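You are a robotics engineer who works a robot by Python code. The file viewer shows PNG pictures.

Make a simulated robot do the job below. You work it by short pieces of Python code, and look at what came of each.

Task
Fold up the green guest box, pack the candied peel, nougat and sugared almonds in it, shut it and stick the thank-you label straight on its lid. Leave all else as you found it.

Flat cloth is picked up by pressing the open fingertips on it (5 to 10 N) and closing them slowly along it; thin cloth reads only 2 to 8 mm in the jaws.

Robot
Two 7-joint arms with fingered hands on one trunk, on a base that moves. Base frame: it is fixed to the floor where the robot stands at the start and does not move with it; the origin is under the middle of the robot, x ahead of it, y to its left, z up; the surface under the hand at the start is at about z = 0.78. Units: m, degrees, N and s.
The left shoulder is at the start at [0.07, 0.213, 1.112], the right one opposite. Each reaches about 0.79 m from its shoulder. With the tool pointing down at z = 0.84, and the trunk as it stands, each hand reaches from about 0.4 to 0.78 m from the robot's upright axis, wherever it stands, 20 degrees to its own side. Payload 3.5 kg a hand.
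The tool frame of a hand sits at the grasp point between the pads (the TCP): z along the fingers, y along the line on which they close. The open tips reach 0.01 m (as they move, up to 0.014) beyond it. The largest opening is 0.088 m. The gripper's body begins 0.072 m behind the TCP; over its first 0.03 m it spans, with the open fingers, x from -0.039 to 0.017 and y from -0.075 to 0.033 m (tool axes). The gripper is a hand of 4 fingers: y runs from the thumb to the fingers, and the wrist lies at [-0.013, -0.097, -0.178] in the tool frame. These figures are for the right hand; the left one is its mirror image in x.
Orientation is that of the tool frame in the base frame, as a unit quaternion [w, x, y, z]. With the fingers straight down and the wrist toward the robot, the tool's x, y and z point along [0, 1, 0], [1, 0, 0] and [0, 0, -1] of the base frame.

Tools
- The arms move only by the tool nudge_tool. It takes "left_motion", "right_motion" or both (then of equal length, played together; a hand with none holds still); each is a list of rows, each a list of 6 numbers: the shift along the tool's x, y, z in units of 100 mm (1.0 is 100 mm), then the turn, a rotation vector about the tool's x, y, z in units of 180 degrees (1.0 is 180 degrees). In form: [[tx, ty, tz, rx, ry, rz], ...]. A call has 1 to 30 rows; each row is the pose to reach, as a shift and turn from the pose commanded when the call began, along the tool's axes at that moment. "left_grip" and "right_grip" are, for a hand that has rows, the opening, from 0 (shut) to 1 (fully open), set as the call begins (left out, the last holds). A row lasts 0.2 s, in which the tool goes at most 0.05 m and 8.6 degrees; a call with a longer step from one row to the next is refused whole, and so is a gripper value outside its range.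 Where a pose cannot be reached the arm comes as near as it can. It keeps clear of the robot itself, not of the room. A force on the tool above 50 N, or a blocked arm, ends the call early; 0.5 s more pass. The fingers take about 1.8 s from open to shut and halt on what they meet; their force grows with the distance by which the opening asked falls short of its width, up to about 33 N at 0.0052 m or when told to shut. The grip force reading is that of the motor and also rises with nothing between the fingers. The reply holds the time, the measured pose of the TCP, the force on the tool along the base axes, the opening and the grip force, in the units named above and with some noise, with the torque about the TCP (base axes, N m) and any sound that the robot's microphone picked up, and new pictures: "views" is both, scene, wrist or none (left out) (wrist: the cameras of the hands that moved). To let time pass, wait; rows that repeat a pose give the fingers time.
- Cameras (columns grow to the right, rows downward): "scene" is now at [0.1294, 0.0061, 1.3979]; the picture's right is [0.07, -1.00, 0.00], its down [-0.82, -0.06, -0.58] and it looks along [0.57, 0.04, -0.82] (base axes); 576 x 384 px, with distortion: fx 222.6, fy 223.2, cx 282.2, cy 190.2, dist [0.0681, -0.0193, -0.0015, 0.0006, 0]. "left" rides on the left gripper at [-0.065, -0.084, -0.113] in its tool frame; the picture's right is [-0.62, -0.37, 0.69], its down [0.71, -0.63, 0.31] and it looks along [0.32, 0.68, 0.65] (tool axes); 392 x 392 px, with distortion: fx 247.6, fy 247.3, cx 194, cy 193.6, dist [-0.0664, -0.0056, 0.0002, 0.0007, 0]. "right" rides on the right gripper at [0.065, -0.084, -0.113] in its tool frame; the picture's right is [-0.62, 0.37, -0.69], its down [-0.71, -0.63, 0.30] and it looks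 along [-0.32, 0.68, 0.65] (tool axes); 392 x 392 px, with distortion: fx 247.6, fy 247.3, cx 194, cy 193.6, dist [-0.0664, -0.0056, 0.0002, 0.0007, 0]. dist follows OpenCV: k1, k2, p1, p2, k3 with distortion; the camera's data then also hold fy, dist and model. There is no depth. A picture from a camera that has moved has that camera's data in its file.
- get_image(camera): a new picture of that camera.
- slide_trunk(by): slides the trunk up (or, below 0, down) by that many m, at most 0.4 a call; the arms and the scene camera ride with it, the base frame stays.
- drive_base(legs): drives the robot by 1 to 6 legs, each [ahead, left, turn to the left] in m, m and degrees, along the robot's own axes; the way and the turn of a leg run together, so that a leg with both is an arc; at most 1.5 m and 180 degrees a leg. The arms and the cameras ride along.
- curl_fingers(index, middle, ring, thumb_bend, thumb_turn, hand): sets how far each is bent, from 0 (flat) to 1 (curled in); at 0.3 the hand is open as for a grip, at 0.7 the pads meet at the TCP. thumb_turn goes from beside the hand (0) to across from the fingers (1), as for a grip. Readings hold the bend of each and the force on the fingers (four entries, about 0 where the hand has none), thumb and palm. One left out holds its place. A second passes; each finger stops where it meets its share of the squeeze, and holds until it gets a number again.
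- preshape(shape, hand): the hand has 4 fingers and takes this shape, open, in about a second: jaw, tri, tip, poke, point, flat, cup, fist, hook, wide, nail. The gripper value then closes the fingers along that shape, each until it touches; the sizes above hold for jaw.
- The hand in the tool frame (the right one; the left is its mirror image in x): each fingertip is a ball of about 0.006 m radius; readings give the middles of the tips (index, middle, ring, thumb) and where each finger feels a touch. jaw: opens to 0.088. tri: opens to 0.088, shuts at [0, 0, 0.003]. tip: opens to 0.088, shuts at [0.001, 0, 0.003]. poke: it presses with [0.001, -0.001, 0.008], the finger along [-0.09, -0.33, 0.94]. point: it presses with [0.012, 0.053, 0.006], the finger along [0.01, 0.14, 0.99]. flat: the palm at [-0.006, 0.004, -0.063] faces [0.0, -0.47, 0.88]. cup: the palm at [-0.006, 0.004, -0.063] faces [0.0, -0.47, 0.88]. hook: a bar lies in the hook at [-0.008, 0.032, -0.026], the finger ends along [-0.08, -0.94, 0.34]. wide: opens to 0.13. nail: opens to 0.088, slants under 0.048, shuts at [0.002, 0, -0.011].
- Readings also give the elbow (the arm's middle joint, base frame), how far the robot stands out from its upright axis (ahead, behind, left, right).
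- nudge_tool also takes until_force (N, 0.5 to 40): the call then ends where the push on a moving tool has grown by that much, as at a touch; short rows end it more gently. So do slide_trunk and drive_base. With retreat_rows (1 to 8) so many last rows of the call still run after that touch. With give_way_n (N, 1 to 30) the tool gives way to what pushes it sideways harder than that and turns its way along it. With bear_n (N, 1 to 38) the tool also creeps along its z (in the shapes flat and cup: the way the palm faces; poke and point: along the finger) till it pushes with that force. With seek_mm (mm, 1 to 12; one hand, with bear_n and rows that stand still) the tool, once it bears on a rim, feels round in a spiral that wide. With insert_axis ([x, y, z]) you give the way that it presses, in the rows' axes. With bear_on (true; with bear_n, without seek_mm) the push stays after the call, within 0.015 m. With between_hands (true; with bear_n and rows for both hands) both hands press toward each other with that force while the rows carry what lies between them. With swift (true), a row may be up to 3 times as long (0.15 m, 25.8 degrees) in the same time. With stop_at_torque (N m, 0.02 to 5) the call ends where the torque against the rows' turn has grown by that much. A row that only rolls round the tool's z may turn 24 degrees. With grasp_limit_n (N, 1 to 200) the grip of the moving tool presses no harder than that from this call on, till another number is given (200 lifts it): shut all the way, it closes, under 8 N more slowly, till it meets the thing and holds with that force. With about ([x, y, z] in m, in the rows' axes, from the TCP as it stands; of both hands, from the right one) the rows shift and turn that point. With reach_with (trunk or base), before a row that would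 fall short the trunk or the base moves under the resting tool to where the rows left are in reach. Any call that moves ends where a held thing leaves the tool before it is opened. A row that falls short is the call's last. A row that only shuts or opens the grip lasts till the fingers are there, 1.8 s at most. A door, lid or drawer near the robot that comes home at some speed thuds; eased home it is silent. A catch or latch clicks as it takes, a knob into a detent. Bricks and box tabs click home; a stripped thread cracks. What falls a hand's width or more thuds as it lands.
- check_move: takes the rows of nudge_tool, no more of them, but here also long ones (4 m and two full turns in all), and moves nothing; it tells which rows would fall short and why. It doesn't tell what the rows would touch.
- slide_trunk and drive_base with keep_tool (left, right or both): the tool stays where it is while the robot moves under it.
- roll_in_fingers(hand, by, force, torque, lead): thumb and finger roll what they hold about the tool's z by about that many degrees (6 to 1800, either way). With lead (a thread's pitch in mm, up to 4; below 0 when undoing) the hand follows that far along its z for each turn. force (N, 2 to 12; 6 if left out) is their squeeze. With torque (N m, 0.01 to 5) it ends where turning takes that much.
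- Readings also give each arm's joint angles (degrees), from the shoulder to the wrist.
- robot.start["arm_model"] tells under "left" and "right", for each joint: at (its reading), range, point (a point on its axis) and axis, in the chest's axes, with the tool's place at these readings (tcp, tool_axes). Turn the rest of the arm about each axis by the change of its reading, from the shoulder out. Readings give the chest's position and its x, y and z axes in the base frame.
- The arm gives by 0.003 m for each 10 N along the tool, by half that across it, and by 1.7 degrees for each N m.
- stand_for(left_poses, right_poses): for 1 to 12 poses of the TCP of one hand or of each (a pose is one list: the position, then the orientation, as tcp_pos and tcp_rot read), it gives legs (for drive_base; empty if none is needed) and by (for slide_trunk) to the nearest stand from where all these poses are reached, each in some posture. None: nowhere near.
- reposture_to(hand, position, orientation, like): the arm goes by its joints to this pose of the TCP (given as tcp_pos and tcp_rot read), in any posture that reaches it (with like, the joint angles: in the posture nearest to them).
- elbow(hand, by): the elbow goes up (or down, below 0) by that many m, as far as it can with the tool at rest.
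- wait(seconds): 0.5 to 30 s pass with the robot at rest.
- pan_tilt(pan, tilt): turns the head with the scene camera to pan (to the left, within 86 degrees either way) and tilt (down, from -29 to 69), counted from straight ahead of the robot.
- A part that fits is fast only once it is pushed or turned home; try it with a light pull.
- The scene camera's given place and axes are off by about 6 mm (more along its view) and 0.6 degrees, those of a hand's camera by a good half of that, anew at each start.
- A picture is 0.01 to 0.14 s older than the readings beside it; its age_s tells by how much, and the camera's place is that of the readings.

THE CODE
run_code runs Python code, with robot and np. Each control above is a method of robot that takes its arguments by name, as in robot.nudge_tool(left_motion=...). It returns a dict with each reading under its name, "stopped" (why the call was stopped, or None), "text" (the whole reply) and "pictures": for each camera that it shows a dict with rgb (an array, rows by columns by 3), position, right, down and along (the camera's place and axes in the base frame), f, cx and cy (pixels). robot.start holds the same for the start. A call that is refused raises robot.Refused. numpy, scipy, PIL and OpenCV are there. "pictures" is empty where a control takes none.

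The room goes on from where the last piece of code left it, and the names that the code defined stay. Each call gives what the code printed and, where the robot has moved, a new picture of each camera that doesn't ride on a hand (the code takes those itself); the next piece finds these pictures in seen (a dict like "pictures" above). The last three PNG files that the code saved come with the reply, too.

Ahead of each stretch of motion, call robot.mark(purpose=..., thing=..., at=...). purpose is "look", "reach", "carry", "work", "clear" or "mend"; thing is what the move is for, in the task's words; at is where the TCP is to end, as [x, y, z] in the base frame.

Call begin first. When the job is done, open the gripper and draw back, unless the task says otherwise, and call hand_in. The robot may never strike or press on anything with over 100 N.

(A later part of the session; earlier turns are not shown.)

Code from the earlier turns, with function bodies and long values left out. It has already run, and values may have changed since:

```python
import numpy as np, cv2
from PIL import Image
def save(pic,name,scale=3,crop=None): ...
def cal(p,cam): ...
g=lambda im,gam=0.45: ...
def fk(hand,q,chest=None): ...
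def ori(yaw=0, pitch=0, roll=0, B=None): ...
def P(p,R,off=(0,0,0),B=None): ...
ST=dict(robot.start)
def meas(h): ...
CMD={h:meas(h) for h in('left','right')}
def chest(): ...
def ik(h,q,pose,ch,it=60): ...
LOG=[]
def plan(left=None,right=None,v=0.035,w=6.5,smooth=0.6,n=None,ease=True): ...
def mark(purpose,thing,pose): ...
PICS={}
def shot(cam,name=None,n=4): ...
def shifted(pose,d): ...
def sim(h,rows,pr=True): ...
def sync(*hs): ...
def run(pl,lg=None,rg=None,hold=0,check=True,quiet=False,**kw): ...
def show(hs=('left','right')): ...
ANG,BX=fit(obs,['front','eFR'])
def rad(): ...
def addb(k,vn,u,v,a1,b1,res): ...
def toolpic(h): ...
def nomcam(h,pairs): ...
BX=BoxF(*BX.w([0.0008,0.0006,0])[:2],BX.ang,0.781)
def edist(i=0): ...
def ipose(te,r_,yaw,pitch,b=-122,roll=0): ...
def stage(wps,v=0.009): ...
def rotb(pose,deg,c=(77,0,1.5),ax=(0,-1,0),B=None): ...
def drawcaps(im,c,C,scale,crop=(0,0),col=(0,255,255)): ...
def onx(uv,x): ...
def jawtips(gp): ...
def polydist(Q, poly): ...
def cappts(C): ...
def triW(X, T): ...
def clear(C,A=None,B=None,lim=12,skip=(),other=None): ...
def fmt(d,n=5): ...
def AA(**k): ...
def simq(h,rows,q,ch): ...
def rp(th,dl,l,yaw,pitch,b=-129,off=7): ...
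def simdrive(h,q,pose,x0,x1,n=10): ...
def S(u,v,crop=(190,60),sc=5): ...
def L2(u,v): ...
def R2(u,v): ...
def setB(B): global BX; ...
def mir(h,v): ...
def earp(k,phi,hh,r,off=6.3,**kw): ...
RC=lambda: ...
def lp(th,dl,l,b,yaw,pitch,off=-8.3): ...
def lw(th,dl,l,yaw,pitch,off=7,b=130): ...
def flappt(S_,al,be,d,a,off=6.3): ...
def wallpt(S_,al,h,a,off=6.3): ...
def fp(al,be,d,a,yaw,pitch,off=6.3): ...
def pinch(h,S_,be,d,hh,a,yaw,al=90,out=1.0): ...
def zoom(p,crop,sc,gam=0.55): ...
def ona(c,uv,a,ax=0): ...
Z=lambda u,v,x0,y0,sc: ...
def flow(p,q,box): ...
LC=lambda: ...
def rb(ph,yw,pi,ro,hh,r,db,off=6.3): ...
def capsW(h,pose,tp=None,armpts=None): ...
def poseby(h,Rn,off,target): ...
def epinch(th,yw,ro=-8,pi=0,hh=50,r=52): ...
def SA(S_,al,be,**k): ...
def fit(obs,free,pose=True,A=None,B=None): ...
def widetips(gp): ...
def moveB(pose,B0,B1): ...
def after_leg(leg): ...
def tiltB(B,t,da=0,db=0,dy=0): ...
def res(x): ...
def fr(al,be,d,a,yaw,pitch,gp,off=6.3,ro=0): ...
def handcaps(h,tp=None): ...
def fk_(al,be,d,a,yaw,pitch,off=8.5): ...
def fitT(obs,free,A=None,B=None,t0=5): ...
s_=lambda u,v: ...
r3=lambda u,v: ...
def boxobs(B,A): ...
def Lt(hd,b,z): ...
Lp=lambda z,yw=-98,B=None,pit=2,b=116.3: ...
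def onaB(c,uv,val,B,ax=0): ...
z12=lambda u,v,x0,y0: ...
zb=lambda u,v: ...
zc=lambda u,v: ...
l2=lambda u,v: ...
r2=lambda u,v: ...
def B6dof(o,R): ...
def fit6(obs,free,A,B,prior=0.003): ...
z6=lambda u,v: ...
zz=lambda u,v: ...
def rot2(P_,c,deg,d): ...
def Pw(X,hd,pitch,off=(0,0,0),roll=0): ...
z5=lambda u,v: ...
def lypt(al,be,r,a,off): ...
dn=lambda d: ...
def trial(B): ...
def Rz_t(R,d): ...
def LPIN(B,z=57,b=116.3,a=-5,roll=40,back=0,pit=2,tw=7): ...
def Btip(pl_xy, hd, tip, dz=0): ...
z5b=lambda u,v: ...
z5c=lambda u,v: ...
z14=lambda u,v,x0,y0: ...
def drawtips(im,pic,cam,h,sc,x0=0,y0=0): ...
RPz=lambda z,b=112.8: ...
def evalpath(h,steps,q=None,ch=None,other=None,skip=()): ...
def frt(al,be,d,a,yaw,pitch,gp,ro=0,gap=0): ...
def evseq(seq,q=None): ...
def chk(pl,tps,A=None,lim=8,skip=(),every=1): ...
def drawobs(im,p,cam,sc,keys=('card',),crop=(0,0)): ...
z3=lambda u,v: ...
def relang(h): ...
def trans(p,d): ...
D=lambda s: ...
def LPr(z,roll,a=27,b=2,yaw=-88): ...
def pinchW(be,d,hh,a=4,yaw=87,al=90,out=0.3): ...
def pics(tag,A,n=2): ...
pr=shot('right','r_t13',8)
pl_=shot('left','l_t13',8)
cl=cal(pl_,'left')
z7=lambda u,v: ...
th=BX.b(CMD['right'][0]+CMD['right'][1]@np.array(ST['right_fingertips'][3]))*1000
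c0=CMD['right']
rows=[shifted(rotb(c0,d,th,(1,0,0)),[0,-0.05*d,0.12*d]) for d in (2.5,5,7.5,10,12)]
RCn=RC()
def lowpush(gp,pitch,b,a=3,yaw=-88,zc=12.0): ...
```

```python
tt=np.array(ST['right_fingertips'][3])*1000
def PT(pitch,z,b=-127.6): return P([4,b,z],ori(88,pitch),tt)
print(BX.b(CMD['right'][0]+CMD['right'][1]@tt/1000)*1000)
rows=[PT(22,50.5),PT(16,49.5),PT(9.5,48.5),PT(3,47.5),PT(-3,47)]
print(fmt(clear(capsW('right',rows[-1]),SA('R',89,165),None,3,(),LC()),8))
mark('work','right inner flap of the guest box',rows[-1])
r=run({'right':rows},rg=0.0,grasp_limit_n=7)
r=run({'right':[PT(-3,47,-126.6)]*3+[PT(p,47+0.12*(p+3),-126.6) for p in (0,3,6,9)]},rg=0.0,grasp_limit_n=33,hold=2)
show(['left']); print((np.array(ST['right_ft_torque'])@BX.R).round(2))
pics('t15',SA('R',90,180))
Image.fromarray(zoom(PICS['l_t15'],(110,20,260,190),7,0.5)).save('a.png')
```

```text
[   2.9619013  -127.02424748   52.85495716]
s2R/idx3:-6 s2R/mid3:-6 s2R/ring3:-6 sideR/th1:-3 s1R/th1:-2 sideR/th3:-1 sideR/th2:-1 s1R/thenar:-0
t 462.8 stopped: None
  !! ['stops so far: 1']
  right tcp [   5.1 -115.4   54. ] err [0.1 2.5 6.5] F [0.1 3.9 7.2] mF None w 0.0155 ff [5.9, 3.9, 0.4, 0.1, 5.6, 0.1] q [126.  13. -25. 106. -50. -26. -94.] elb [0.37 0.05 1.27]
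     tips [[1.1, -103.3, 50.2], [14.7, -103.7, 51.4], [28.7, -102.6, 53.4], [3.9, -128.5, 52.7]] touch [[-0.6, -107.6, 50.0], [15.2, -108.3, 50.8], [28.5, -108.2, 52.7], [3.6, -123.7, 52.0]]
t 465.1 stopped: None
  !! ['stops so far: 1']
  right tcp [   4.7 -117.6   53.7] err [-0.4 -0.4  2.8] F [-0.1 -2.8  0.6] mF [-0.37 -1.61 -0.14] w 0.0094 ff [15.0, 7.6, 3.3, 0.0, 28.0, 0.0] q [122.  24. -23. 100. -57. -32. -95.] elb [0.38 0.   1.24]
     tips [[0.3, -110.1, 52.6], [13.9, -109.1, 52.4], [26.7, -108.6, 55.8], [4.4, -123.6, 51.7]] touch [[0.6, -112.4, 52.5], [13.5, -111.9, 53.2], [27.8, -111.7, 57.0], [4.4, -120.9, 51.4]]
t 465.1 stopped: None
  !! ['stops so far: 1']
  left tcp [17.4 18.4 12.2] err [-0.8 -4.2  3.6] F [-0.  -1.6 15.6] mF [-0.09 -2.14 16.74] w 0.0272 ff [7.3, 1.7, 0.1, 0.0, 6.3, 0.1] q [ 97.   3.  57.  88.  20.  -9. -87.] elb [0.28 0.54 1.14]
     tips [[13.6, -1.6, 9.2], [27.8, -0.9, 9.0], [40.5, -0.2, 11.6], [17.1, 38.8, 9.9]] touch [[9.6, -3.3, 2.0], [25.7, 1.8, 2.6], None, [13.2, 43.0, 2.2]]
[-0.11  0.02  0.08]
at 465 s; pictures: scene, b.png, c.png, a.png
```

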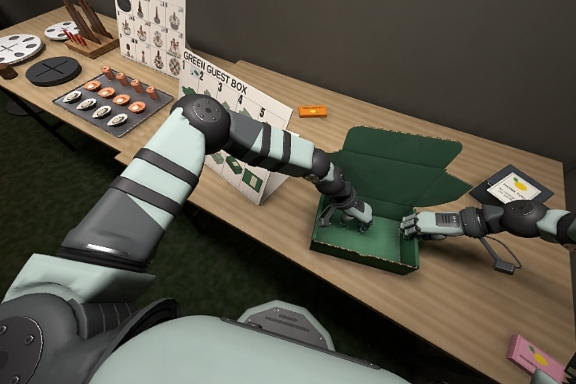

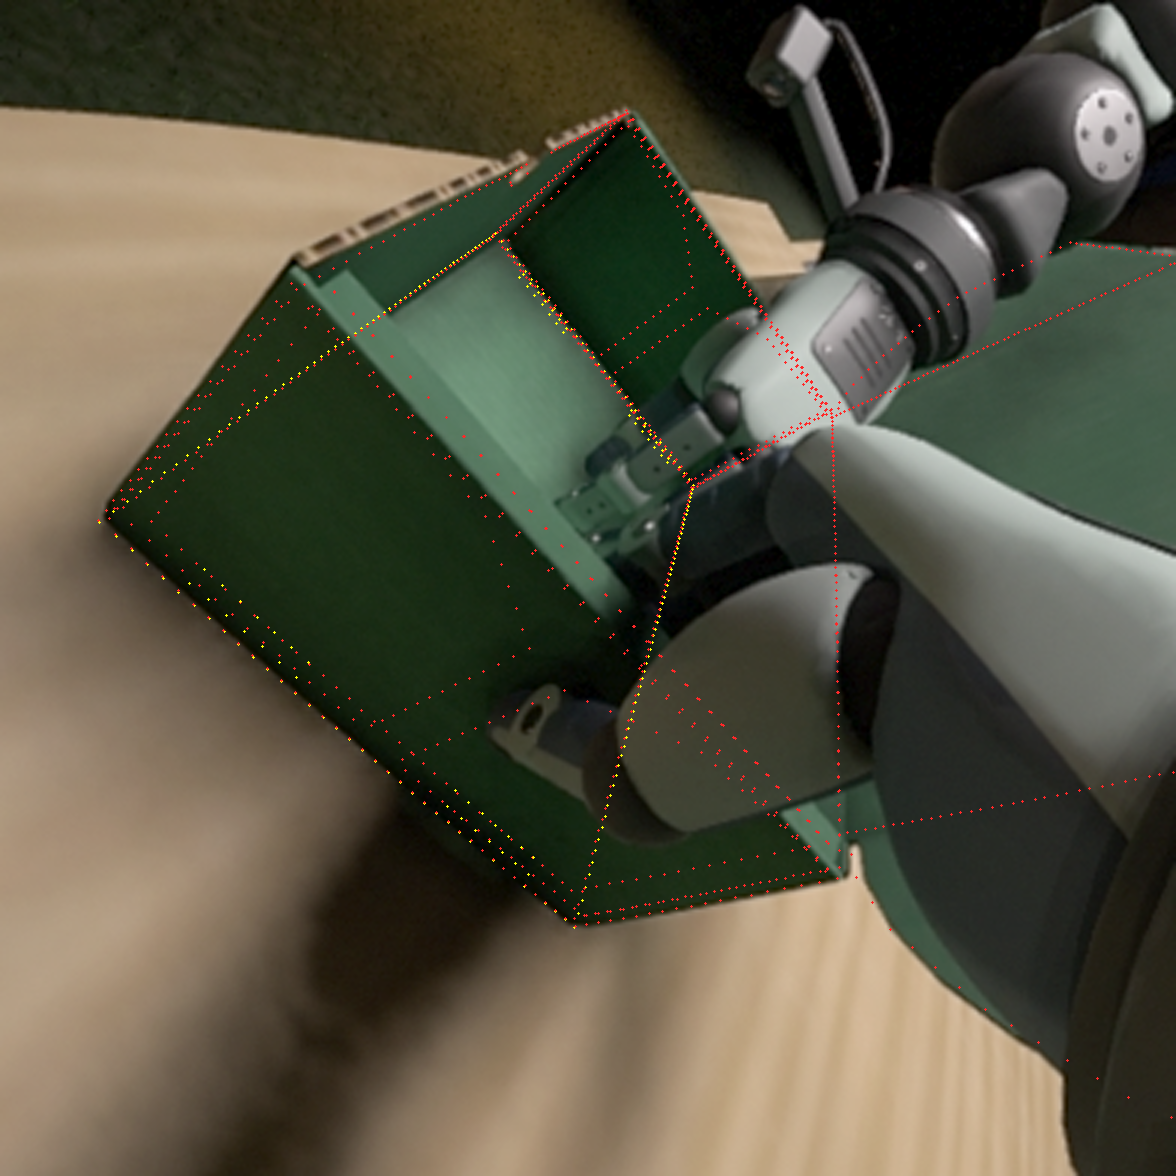

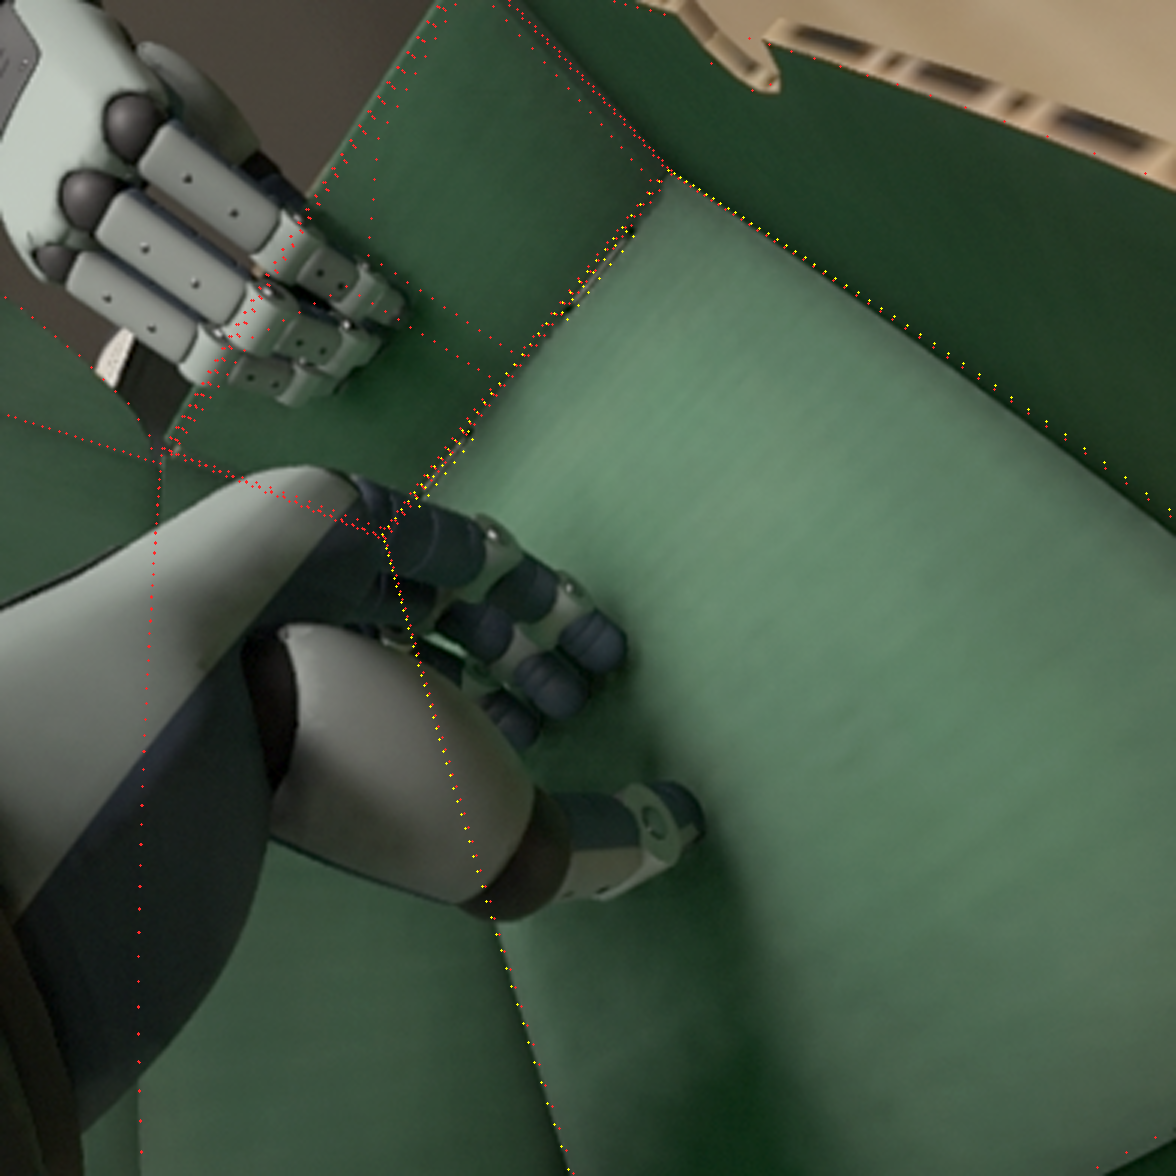

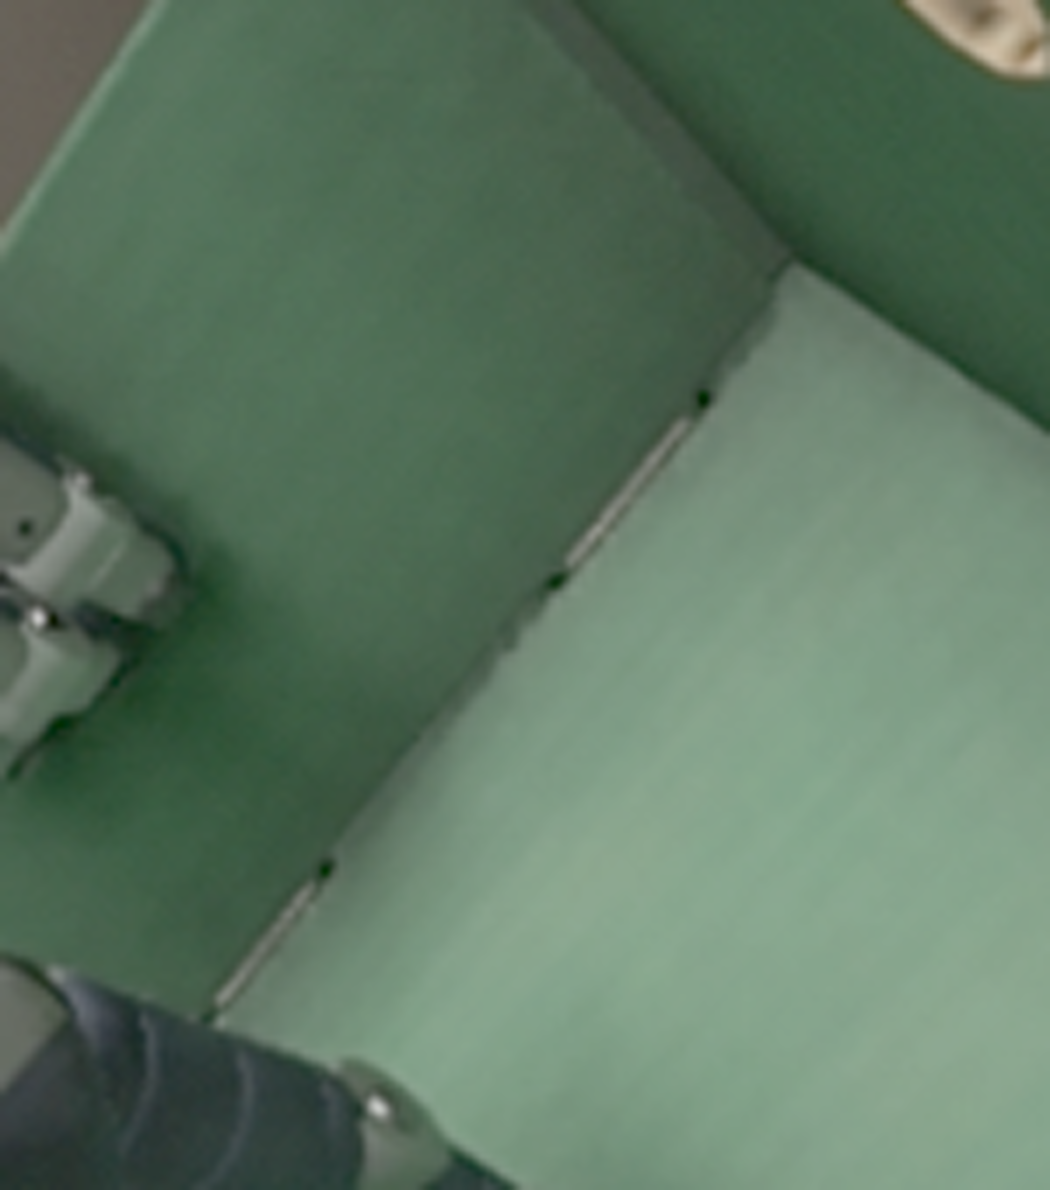

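```python
tt=np.array(ST['right_fingertips'][3])*1000
th=BX.b(CMD['right'][0]+CMD['right'][1]@tt/1000)*1000; print(th)
rows=[P([th[0],th[1]-0.08*(9-p),th[2]-0.06*(9-p)],ori(88,p),tt) for p in (5,1,-3,-7)]
print(fmt(clear(capsW('right',rows[-1]),SA('R',90,180),None,3,(),LC()),8))
mark('work','right inner flap of the guest box',rows[-1])
r=run({'right':rows},hold=2)
show(['left']); print((np.array(ST['right_ft_torque'])@BX.R).round(2))
pics('t16',SA('R',90,180),4)
Image.fromarray(zoom(PICS['l_t16'],(110,20,260,190),7,0.5)).save('a.png')
save(g(PICS['r_t16']['rgb'],0.6),'b.png',3)
```

```text
[   4.71737785 -123.24921111   48.87310835]
s2R/idx3:-6 s2R/mid3:-6 sideR/th1:-4 s2R/ring3:-4 s1R/th1:-4 sideR/th3:-3 sideR/th2:-3 eBR/th3:-2
t 466.5 stopped: None
  !! ['stops so far: 1']
  right tcp [   4.8 -116.9   52.4] err [-0.2  1.3  4.2] F [-2.3  0.3  4.6] mF [-1.33  0.64  4.73] w 0.0084 ff [16.5, 9.2, 2.7, 0.1, 28.0, 0.0] q [126.  10. -25. 108. -47. -24. -93.] elb [0.37 0.07 1.27]
     tips [[0.4, -110.0, 49.5], [13.5, -109.4, 49.8], [26.3, -108.2, 53.0], [5.0, -125.5, 52.5]] touch [[1.2, -112.3, 50.1], [15.8, -113.0, 49.3], [26.4, -113.0, 52.3], [4.8, -122.5, 52.4]]
t 466.5 stopped: None
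  !! ['stops so far: 1']
  left tcp [17.1 20.1 12.7] err [-1.1 -2.4  4.1] F [ 1.3 -1.1 14.7] mF [ 0.64 -1.41 14.92] w 0.0278 ff [0.0, 4.5, 0.0, 0.0, 10.7, 0.0] q [ 97.   3.  57.  88.  20.  -9. -87.] elb [0.28 0.54 1.14]
     tips [[12.4, 1.9, 9.6], [27.3, 0.5, 9.6], [40.1, 1.6, 12.1], [16.5, 39.9, 10.9]] touch [None, [27.9, 1.5, 2.3], None, [13.5, 42.9, 2.7]]
[ 0.14 -0.02  0.09]
at 466 s; pictures: scene, c.png, a.png, b.png
```

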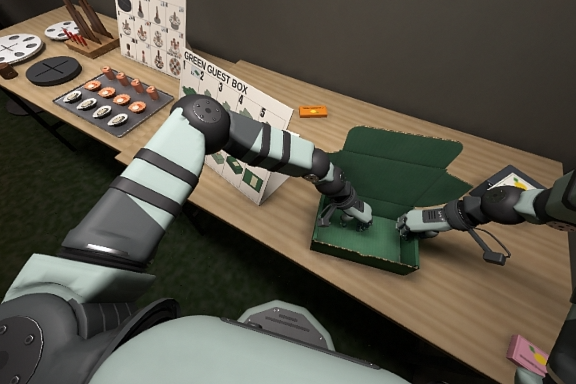

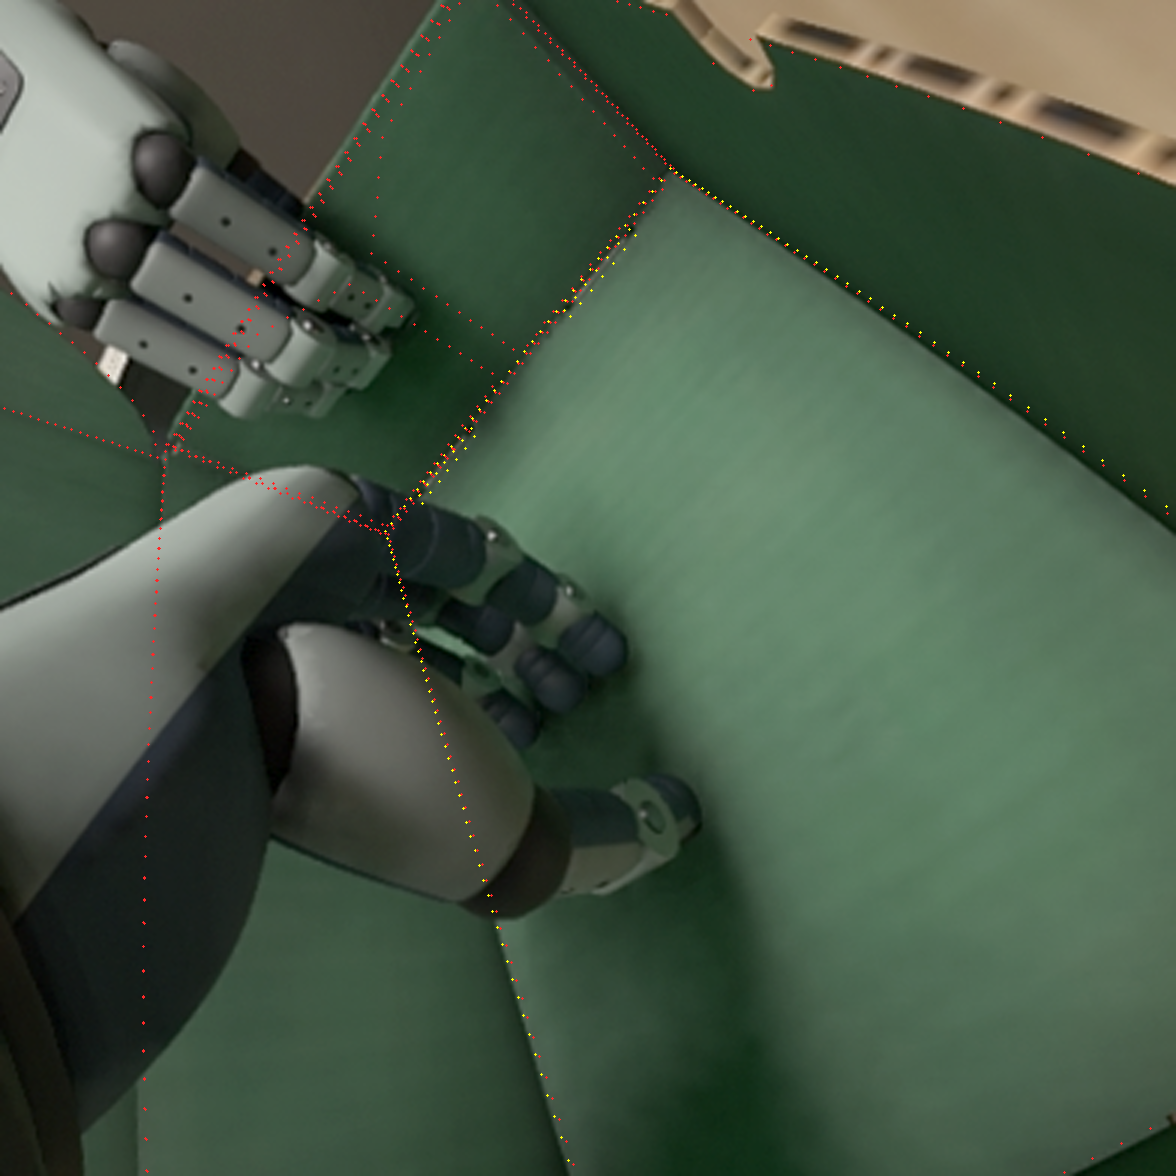

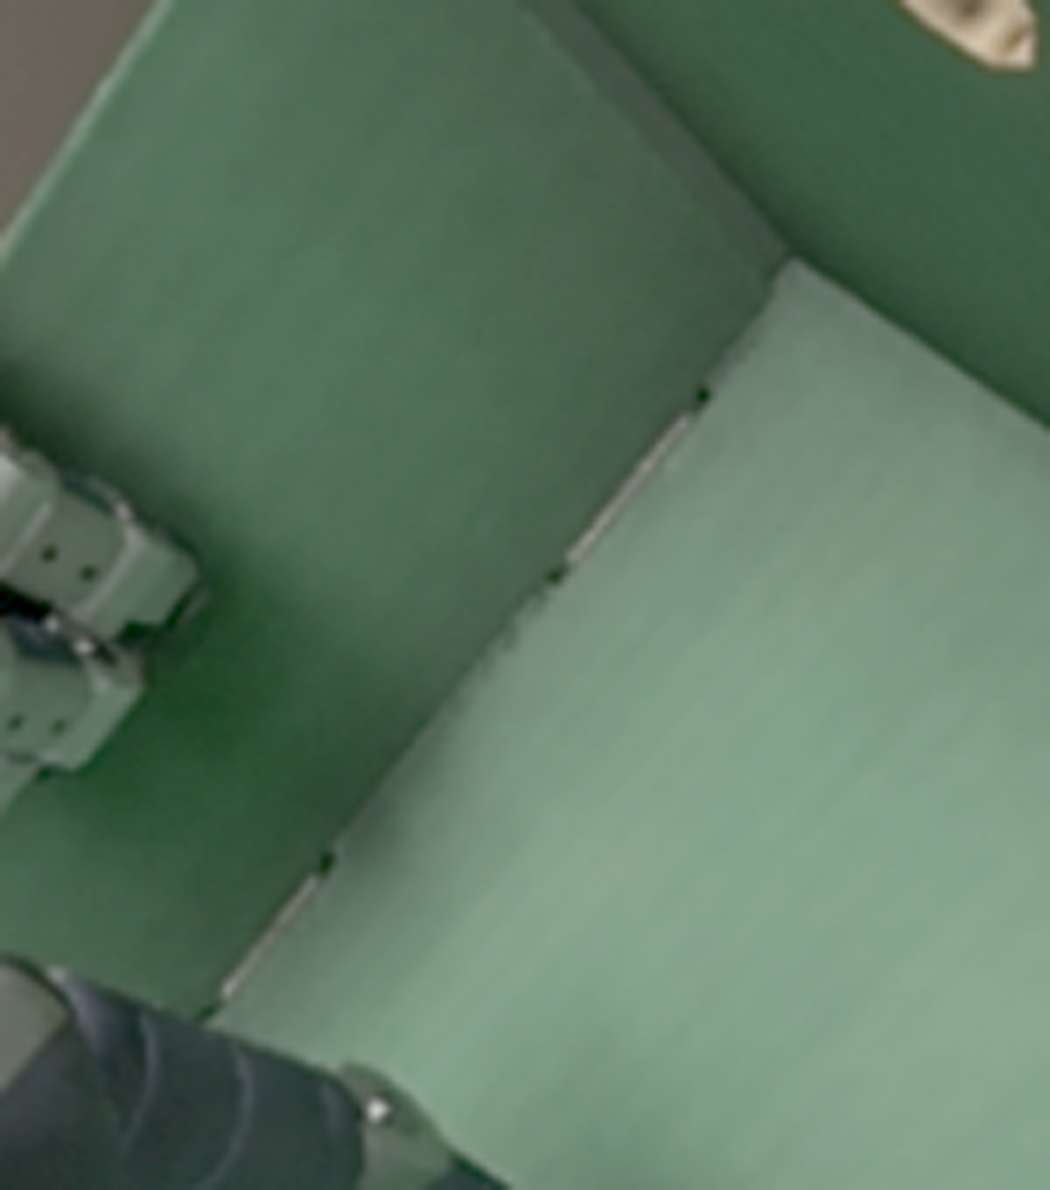

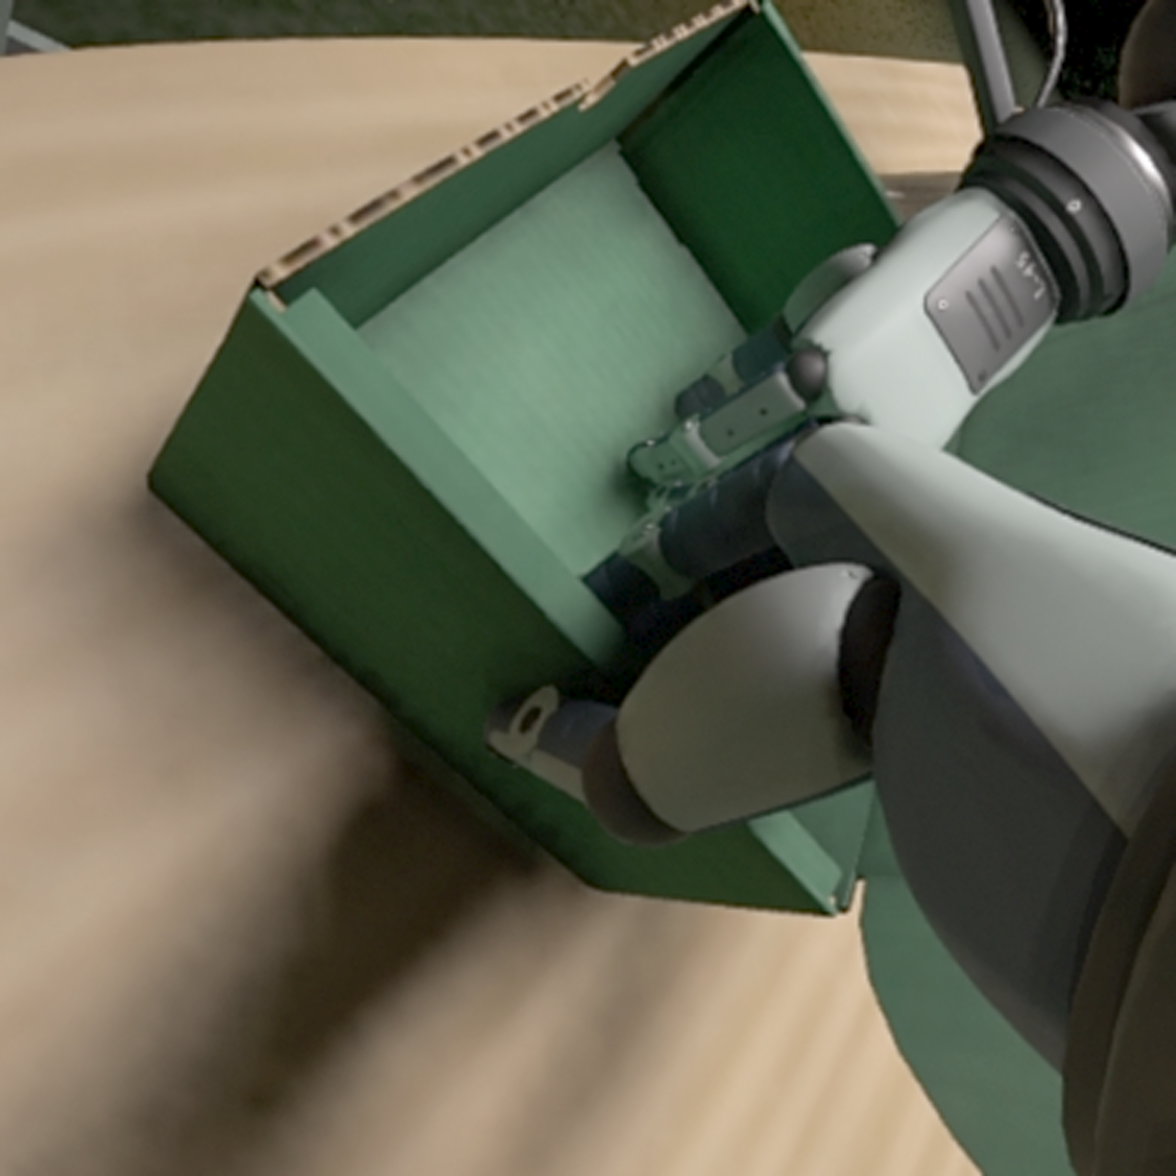

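```python
midL=mir('left',(jawtips(.17)[0]+jawtips(.17)[1])/2); print(midL)
LPz=lambda z,b=-112.3,a=-51:P([a,b,z],ori(-88,16),midL)
RG=P([th[0],th[1],th[2]+1.5],ori(88,0),tt)
Lw=[shifted(CMD['left'],[0,0,25]),P([-25,-25,75],ori(-88,6),midL),P([-48,-75,100],ori(-88,14),midL),LPz(100),LPz(94)]
pl=plan(Lw,[RG],v=0.035,smooth=0.5)
ANG.update(sideR=90,s1R=75,s2R=105,front=88)
chk(pl,{'left':jawtips(.17),'right':None},ANG,lim=8,skip=('s2R','sideR','eBR','eFR','s1R'))
print(fmt(clear(capsW('left',LPz(84),jawtips(.17)),ANG,None,8,(),capsW('right',RG)),8))
```

```text
[ 2.    13.395  4.326]
0  l e0.000 mg26 r e0.000 mg33 y-0.001 | l:  || r: 
1  l e0.000 mg27 r e0.000 mg34 y-0.005 | l:  || r: 
2  l e0.000 mg28 r e0.000 mg34 y-0.010 | l:  || r: 
3  l e0.000 mg27 r e0.000 mg34 y-0.014 | l:  || r: other ring1/palm:15
4  l e0.000 mg26 r e0.000 mg33 y-0.019 | l:  || r: other ring2/palm:6
5  l e0.000 mg22 r e0.000 mg32 y-0.023 | l:  || r: other ring1/palm:5
6  l e0.000 mg19 r e0.000 mg32 y-0.025 | l:  || r: other ring1/palm:5
s1R/idx3:-5 s1R/mid3:-5 s2R/mid3:-4 s2R/idx3:-4 s1R/ring3:-2 s2R/ring3:-1 sideR/idx3:2 sideR/mid3:2
at 466 s; pictures: none, as the robot has not moved
```

```python
LPz=lambda z,b=-112.3,a=-54:P([a,b,z],ori(-88,16),midL)
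Lw=[shifted(CMD['left'],[0,0,25]),P([-28,-25,75],ori(-88,6),midL),P([-52,-75,100],ori(-88,14),midL),LPz(100),LPz(94)]
pl=plan(Lw,[RG],v=0.035,smooth=0.5)
mark('reach','right top strip of the guest box',Lw[-1])
r=run({'right':pl['right'][:1]},rg=0.0,grasp_limit_n=14,quiet=True) if False else None
r=run(pl,lg=0.17,rg=0.0,grasp_limit_n=14)
pics('t17',ANG,2)
```

```text
t 469.0 stopped: None
  !! ['heard: click, click', 'stops so far: 1']
  left tcp [ -54.8 -101.6   87.9] err [ 1.6 -3.3 -6.6] F [-0.6  0.4  0.9] mF None w 0.0169 ff [0.0, 1.1, 0.0, 0.0, 0.0, 0.0] q [ 97.  -4.  67.  95.  15.   5. -79.] elb [0.28 0.5  1.15]
     tips [[-59.1, -116.5, 88.2], [-46.0, -114.8, 88.8], [-31.6, -113.3, 91.7], [-55.8, -88.8, 82.7]] touch [None, [-42.3, -115.9, 81.6], None, None]
  right tcp [   5.5 -117.    53.2] err [ 0.5 -0.   1.7] F [-0.7 -0.3 -0.3] mF None w 0.0086 ff [6.1, 2.5, 1.9, 0.0, 10.5, 0.0] q [125.  16. -25. 105. -51. -27. -94.] elb [0.38 0.04 1.26]
     tips [[0.5, -109.0, 50.5], [15.2, -108.5, 49.9], [29.8, -109.0, 53.1], [6.7, -125.7, 51.5]] touch [[0.8, -111.7, 50.4], [14.3, -113.4, 49.9], [28.4, -112.9, 54.3], [5.3, -122.2, 51.4]]
at 469 s; pictures: scene, a.png, b.png, c.png
```

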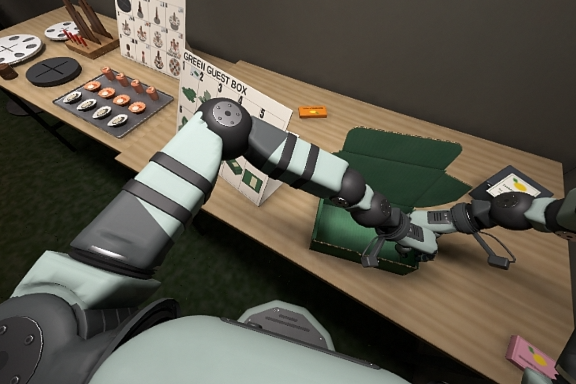

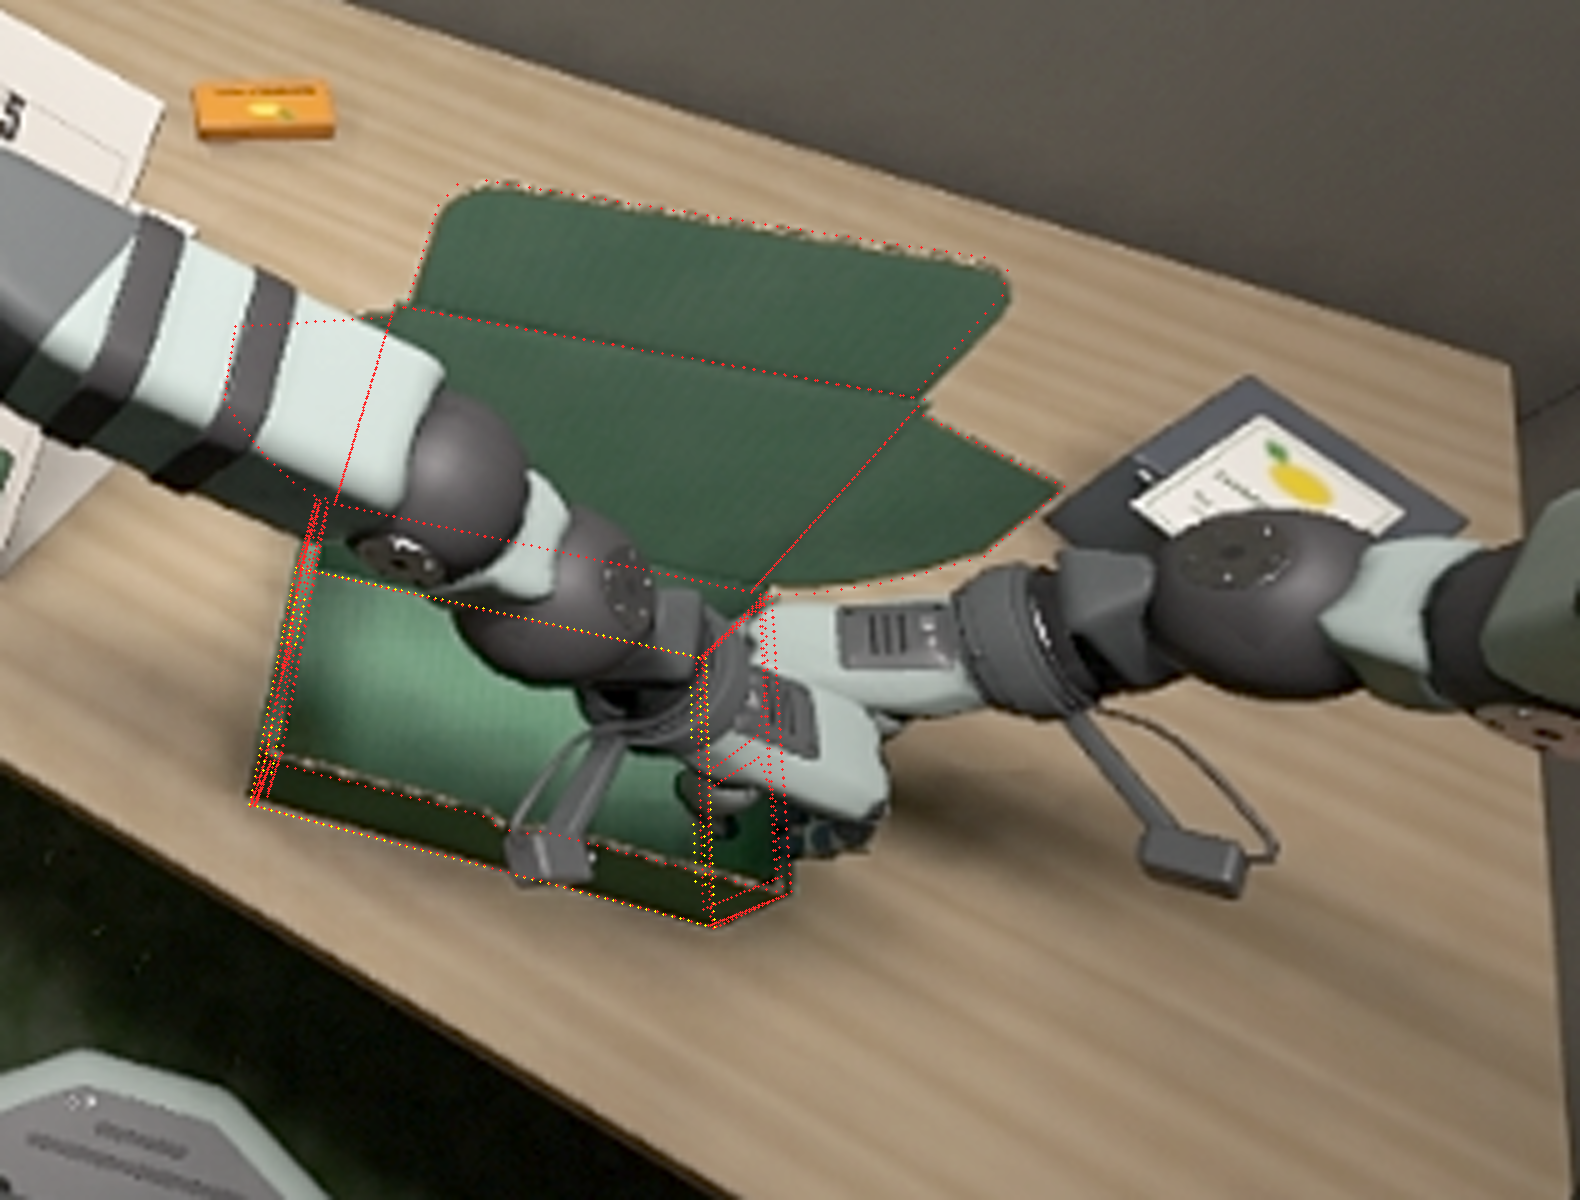

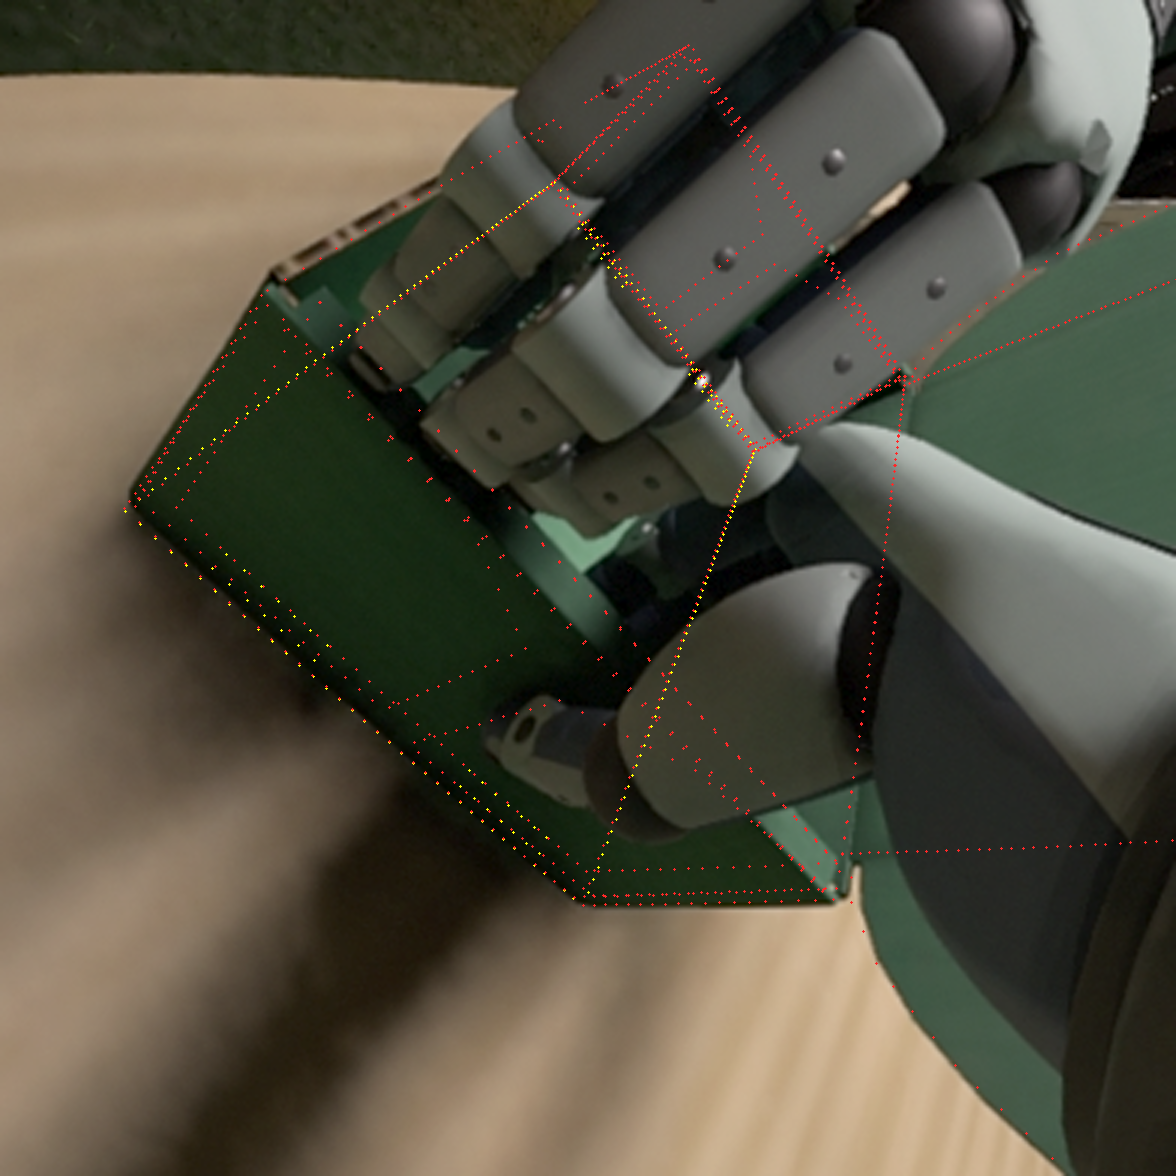

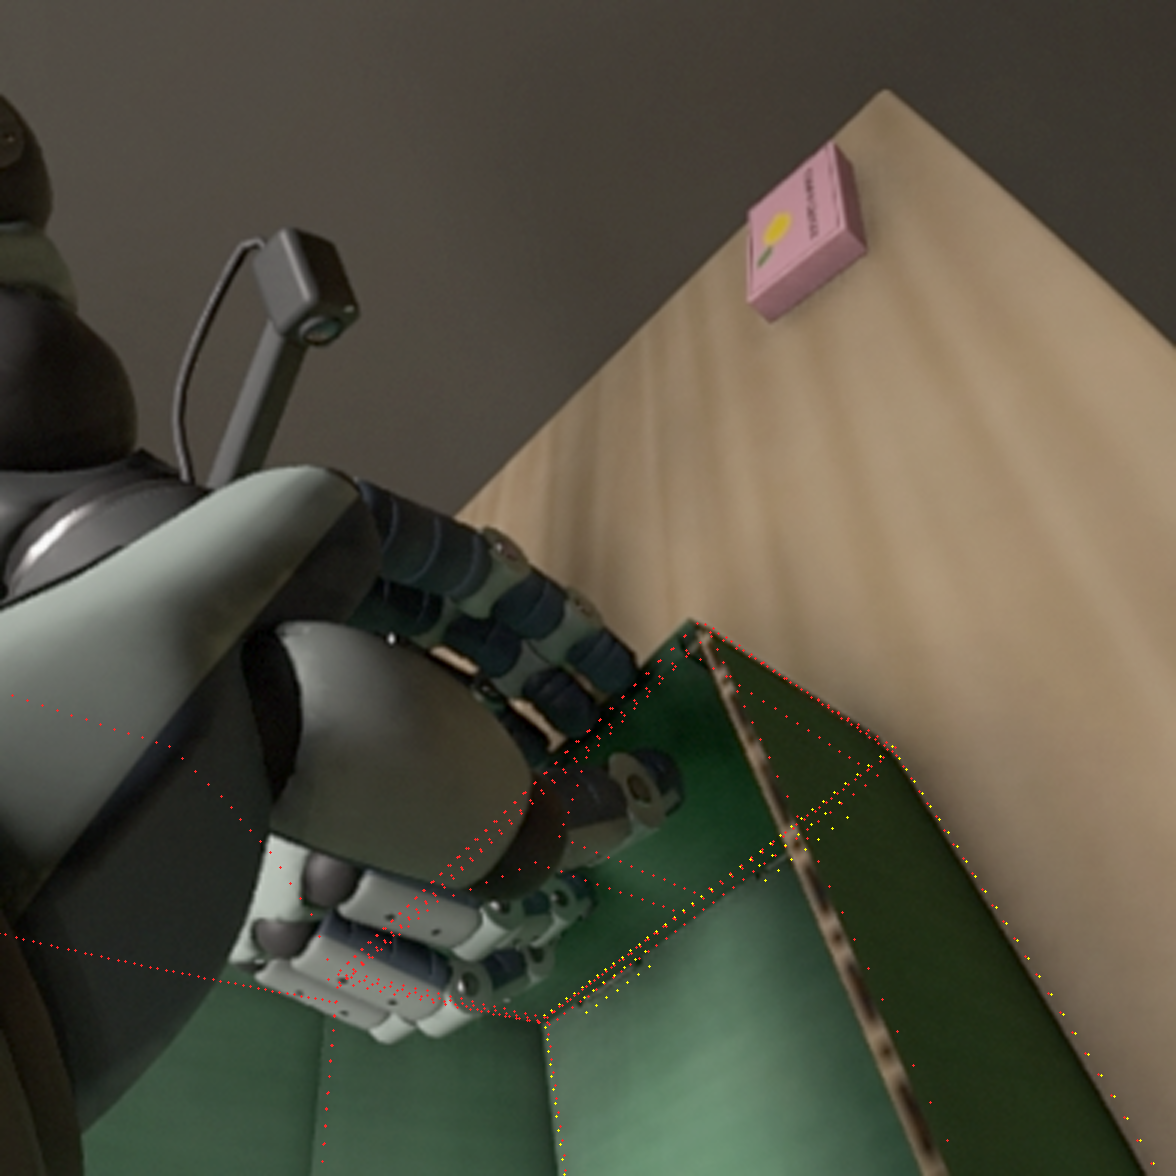

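```python
sync('left'); print(BX.b(CMD['left'][0])*1000, BX.b(meas('left')[0])*1000)
pl_=shot('left','l_t17',8)
Image.fromarray(zoom(pl_,(170,265,285,350),11,0.45)).save('a.png')
Image.fromarray(zoom(PICS['r_t16'],(185,0,305,120),9,0.4)).save('b.png')
print(LOG[-1]['text'][-300:])
```

```text
[ -54.84528639 -101.58989438   87.9       ] [ -54.84528639 -101.58989438   87.9       ]
: [-0.685, 0.155]
robot x, y, heading: [-0.013, 0.2385, 16.0]
stands out: [0.467, 0.265, 0.269, 0.445]
chest position: [-0.0093, 0.2418, 1.1247]
chest axes: [[0.9607, 0.2777, -0.0034], [-0.2777, 0.9607, 0.0015], [0.0037, -0.0005, 1.0]]
head pan, tilt: [14.0, 58.1]
heard: click, click
stops so far: 1
at 469 s; pictures: a.png, b.png
```

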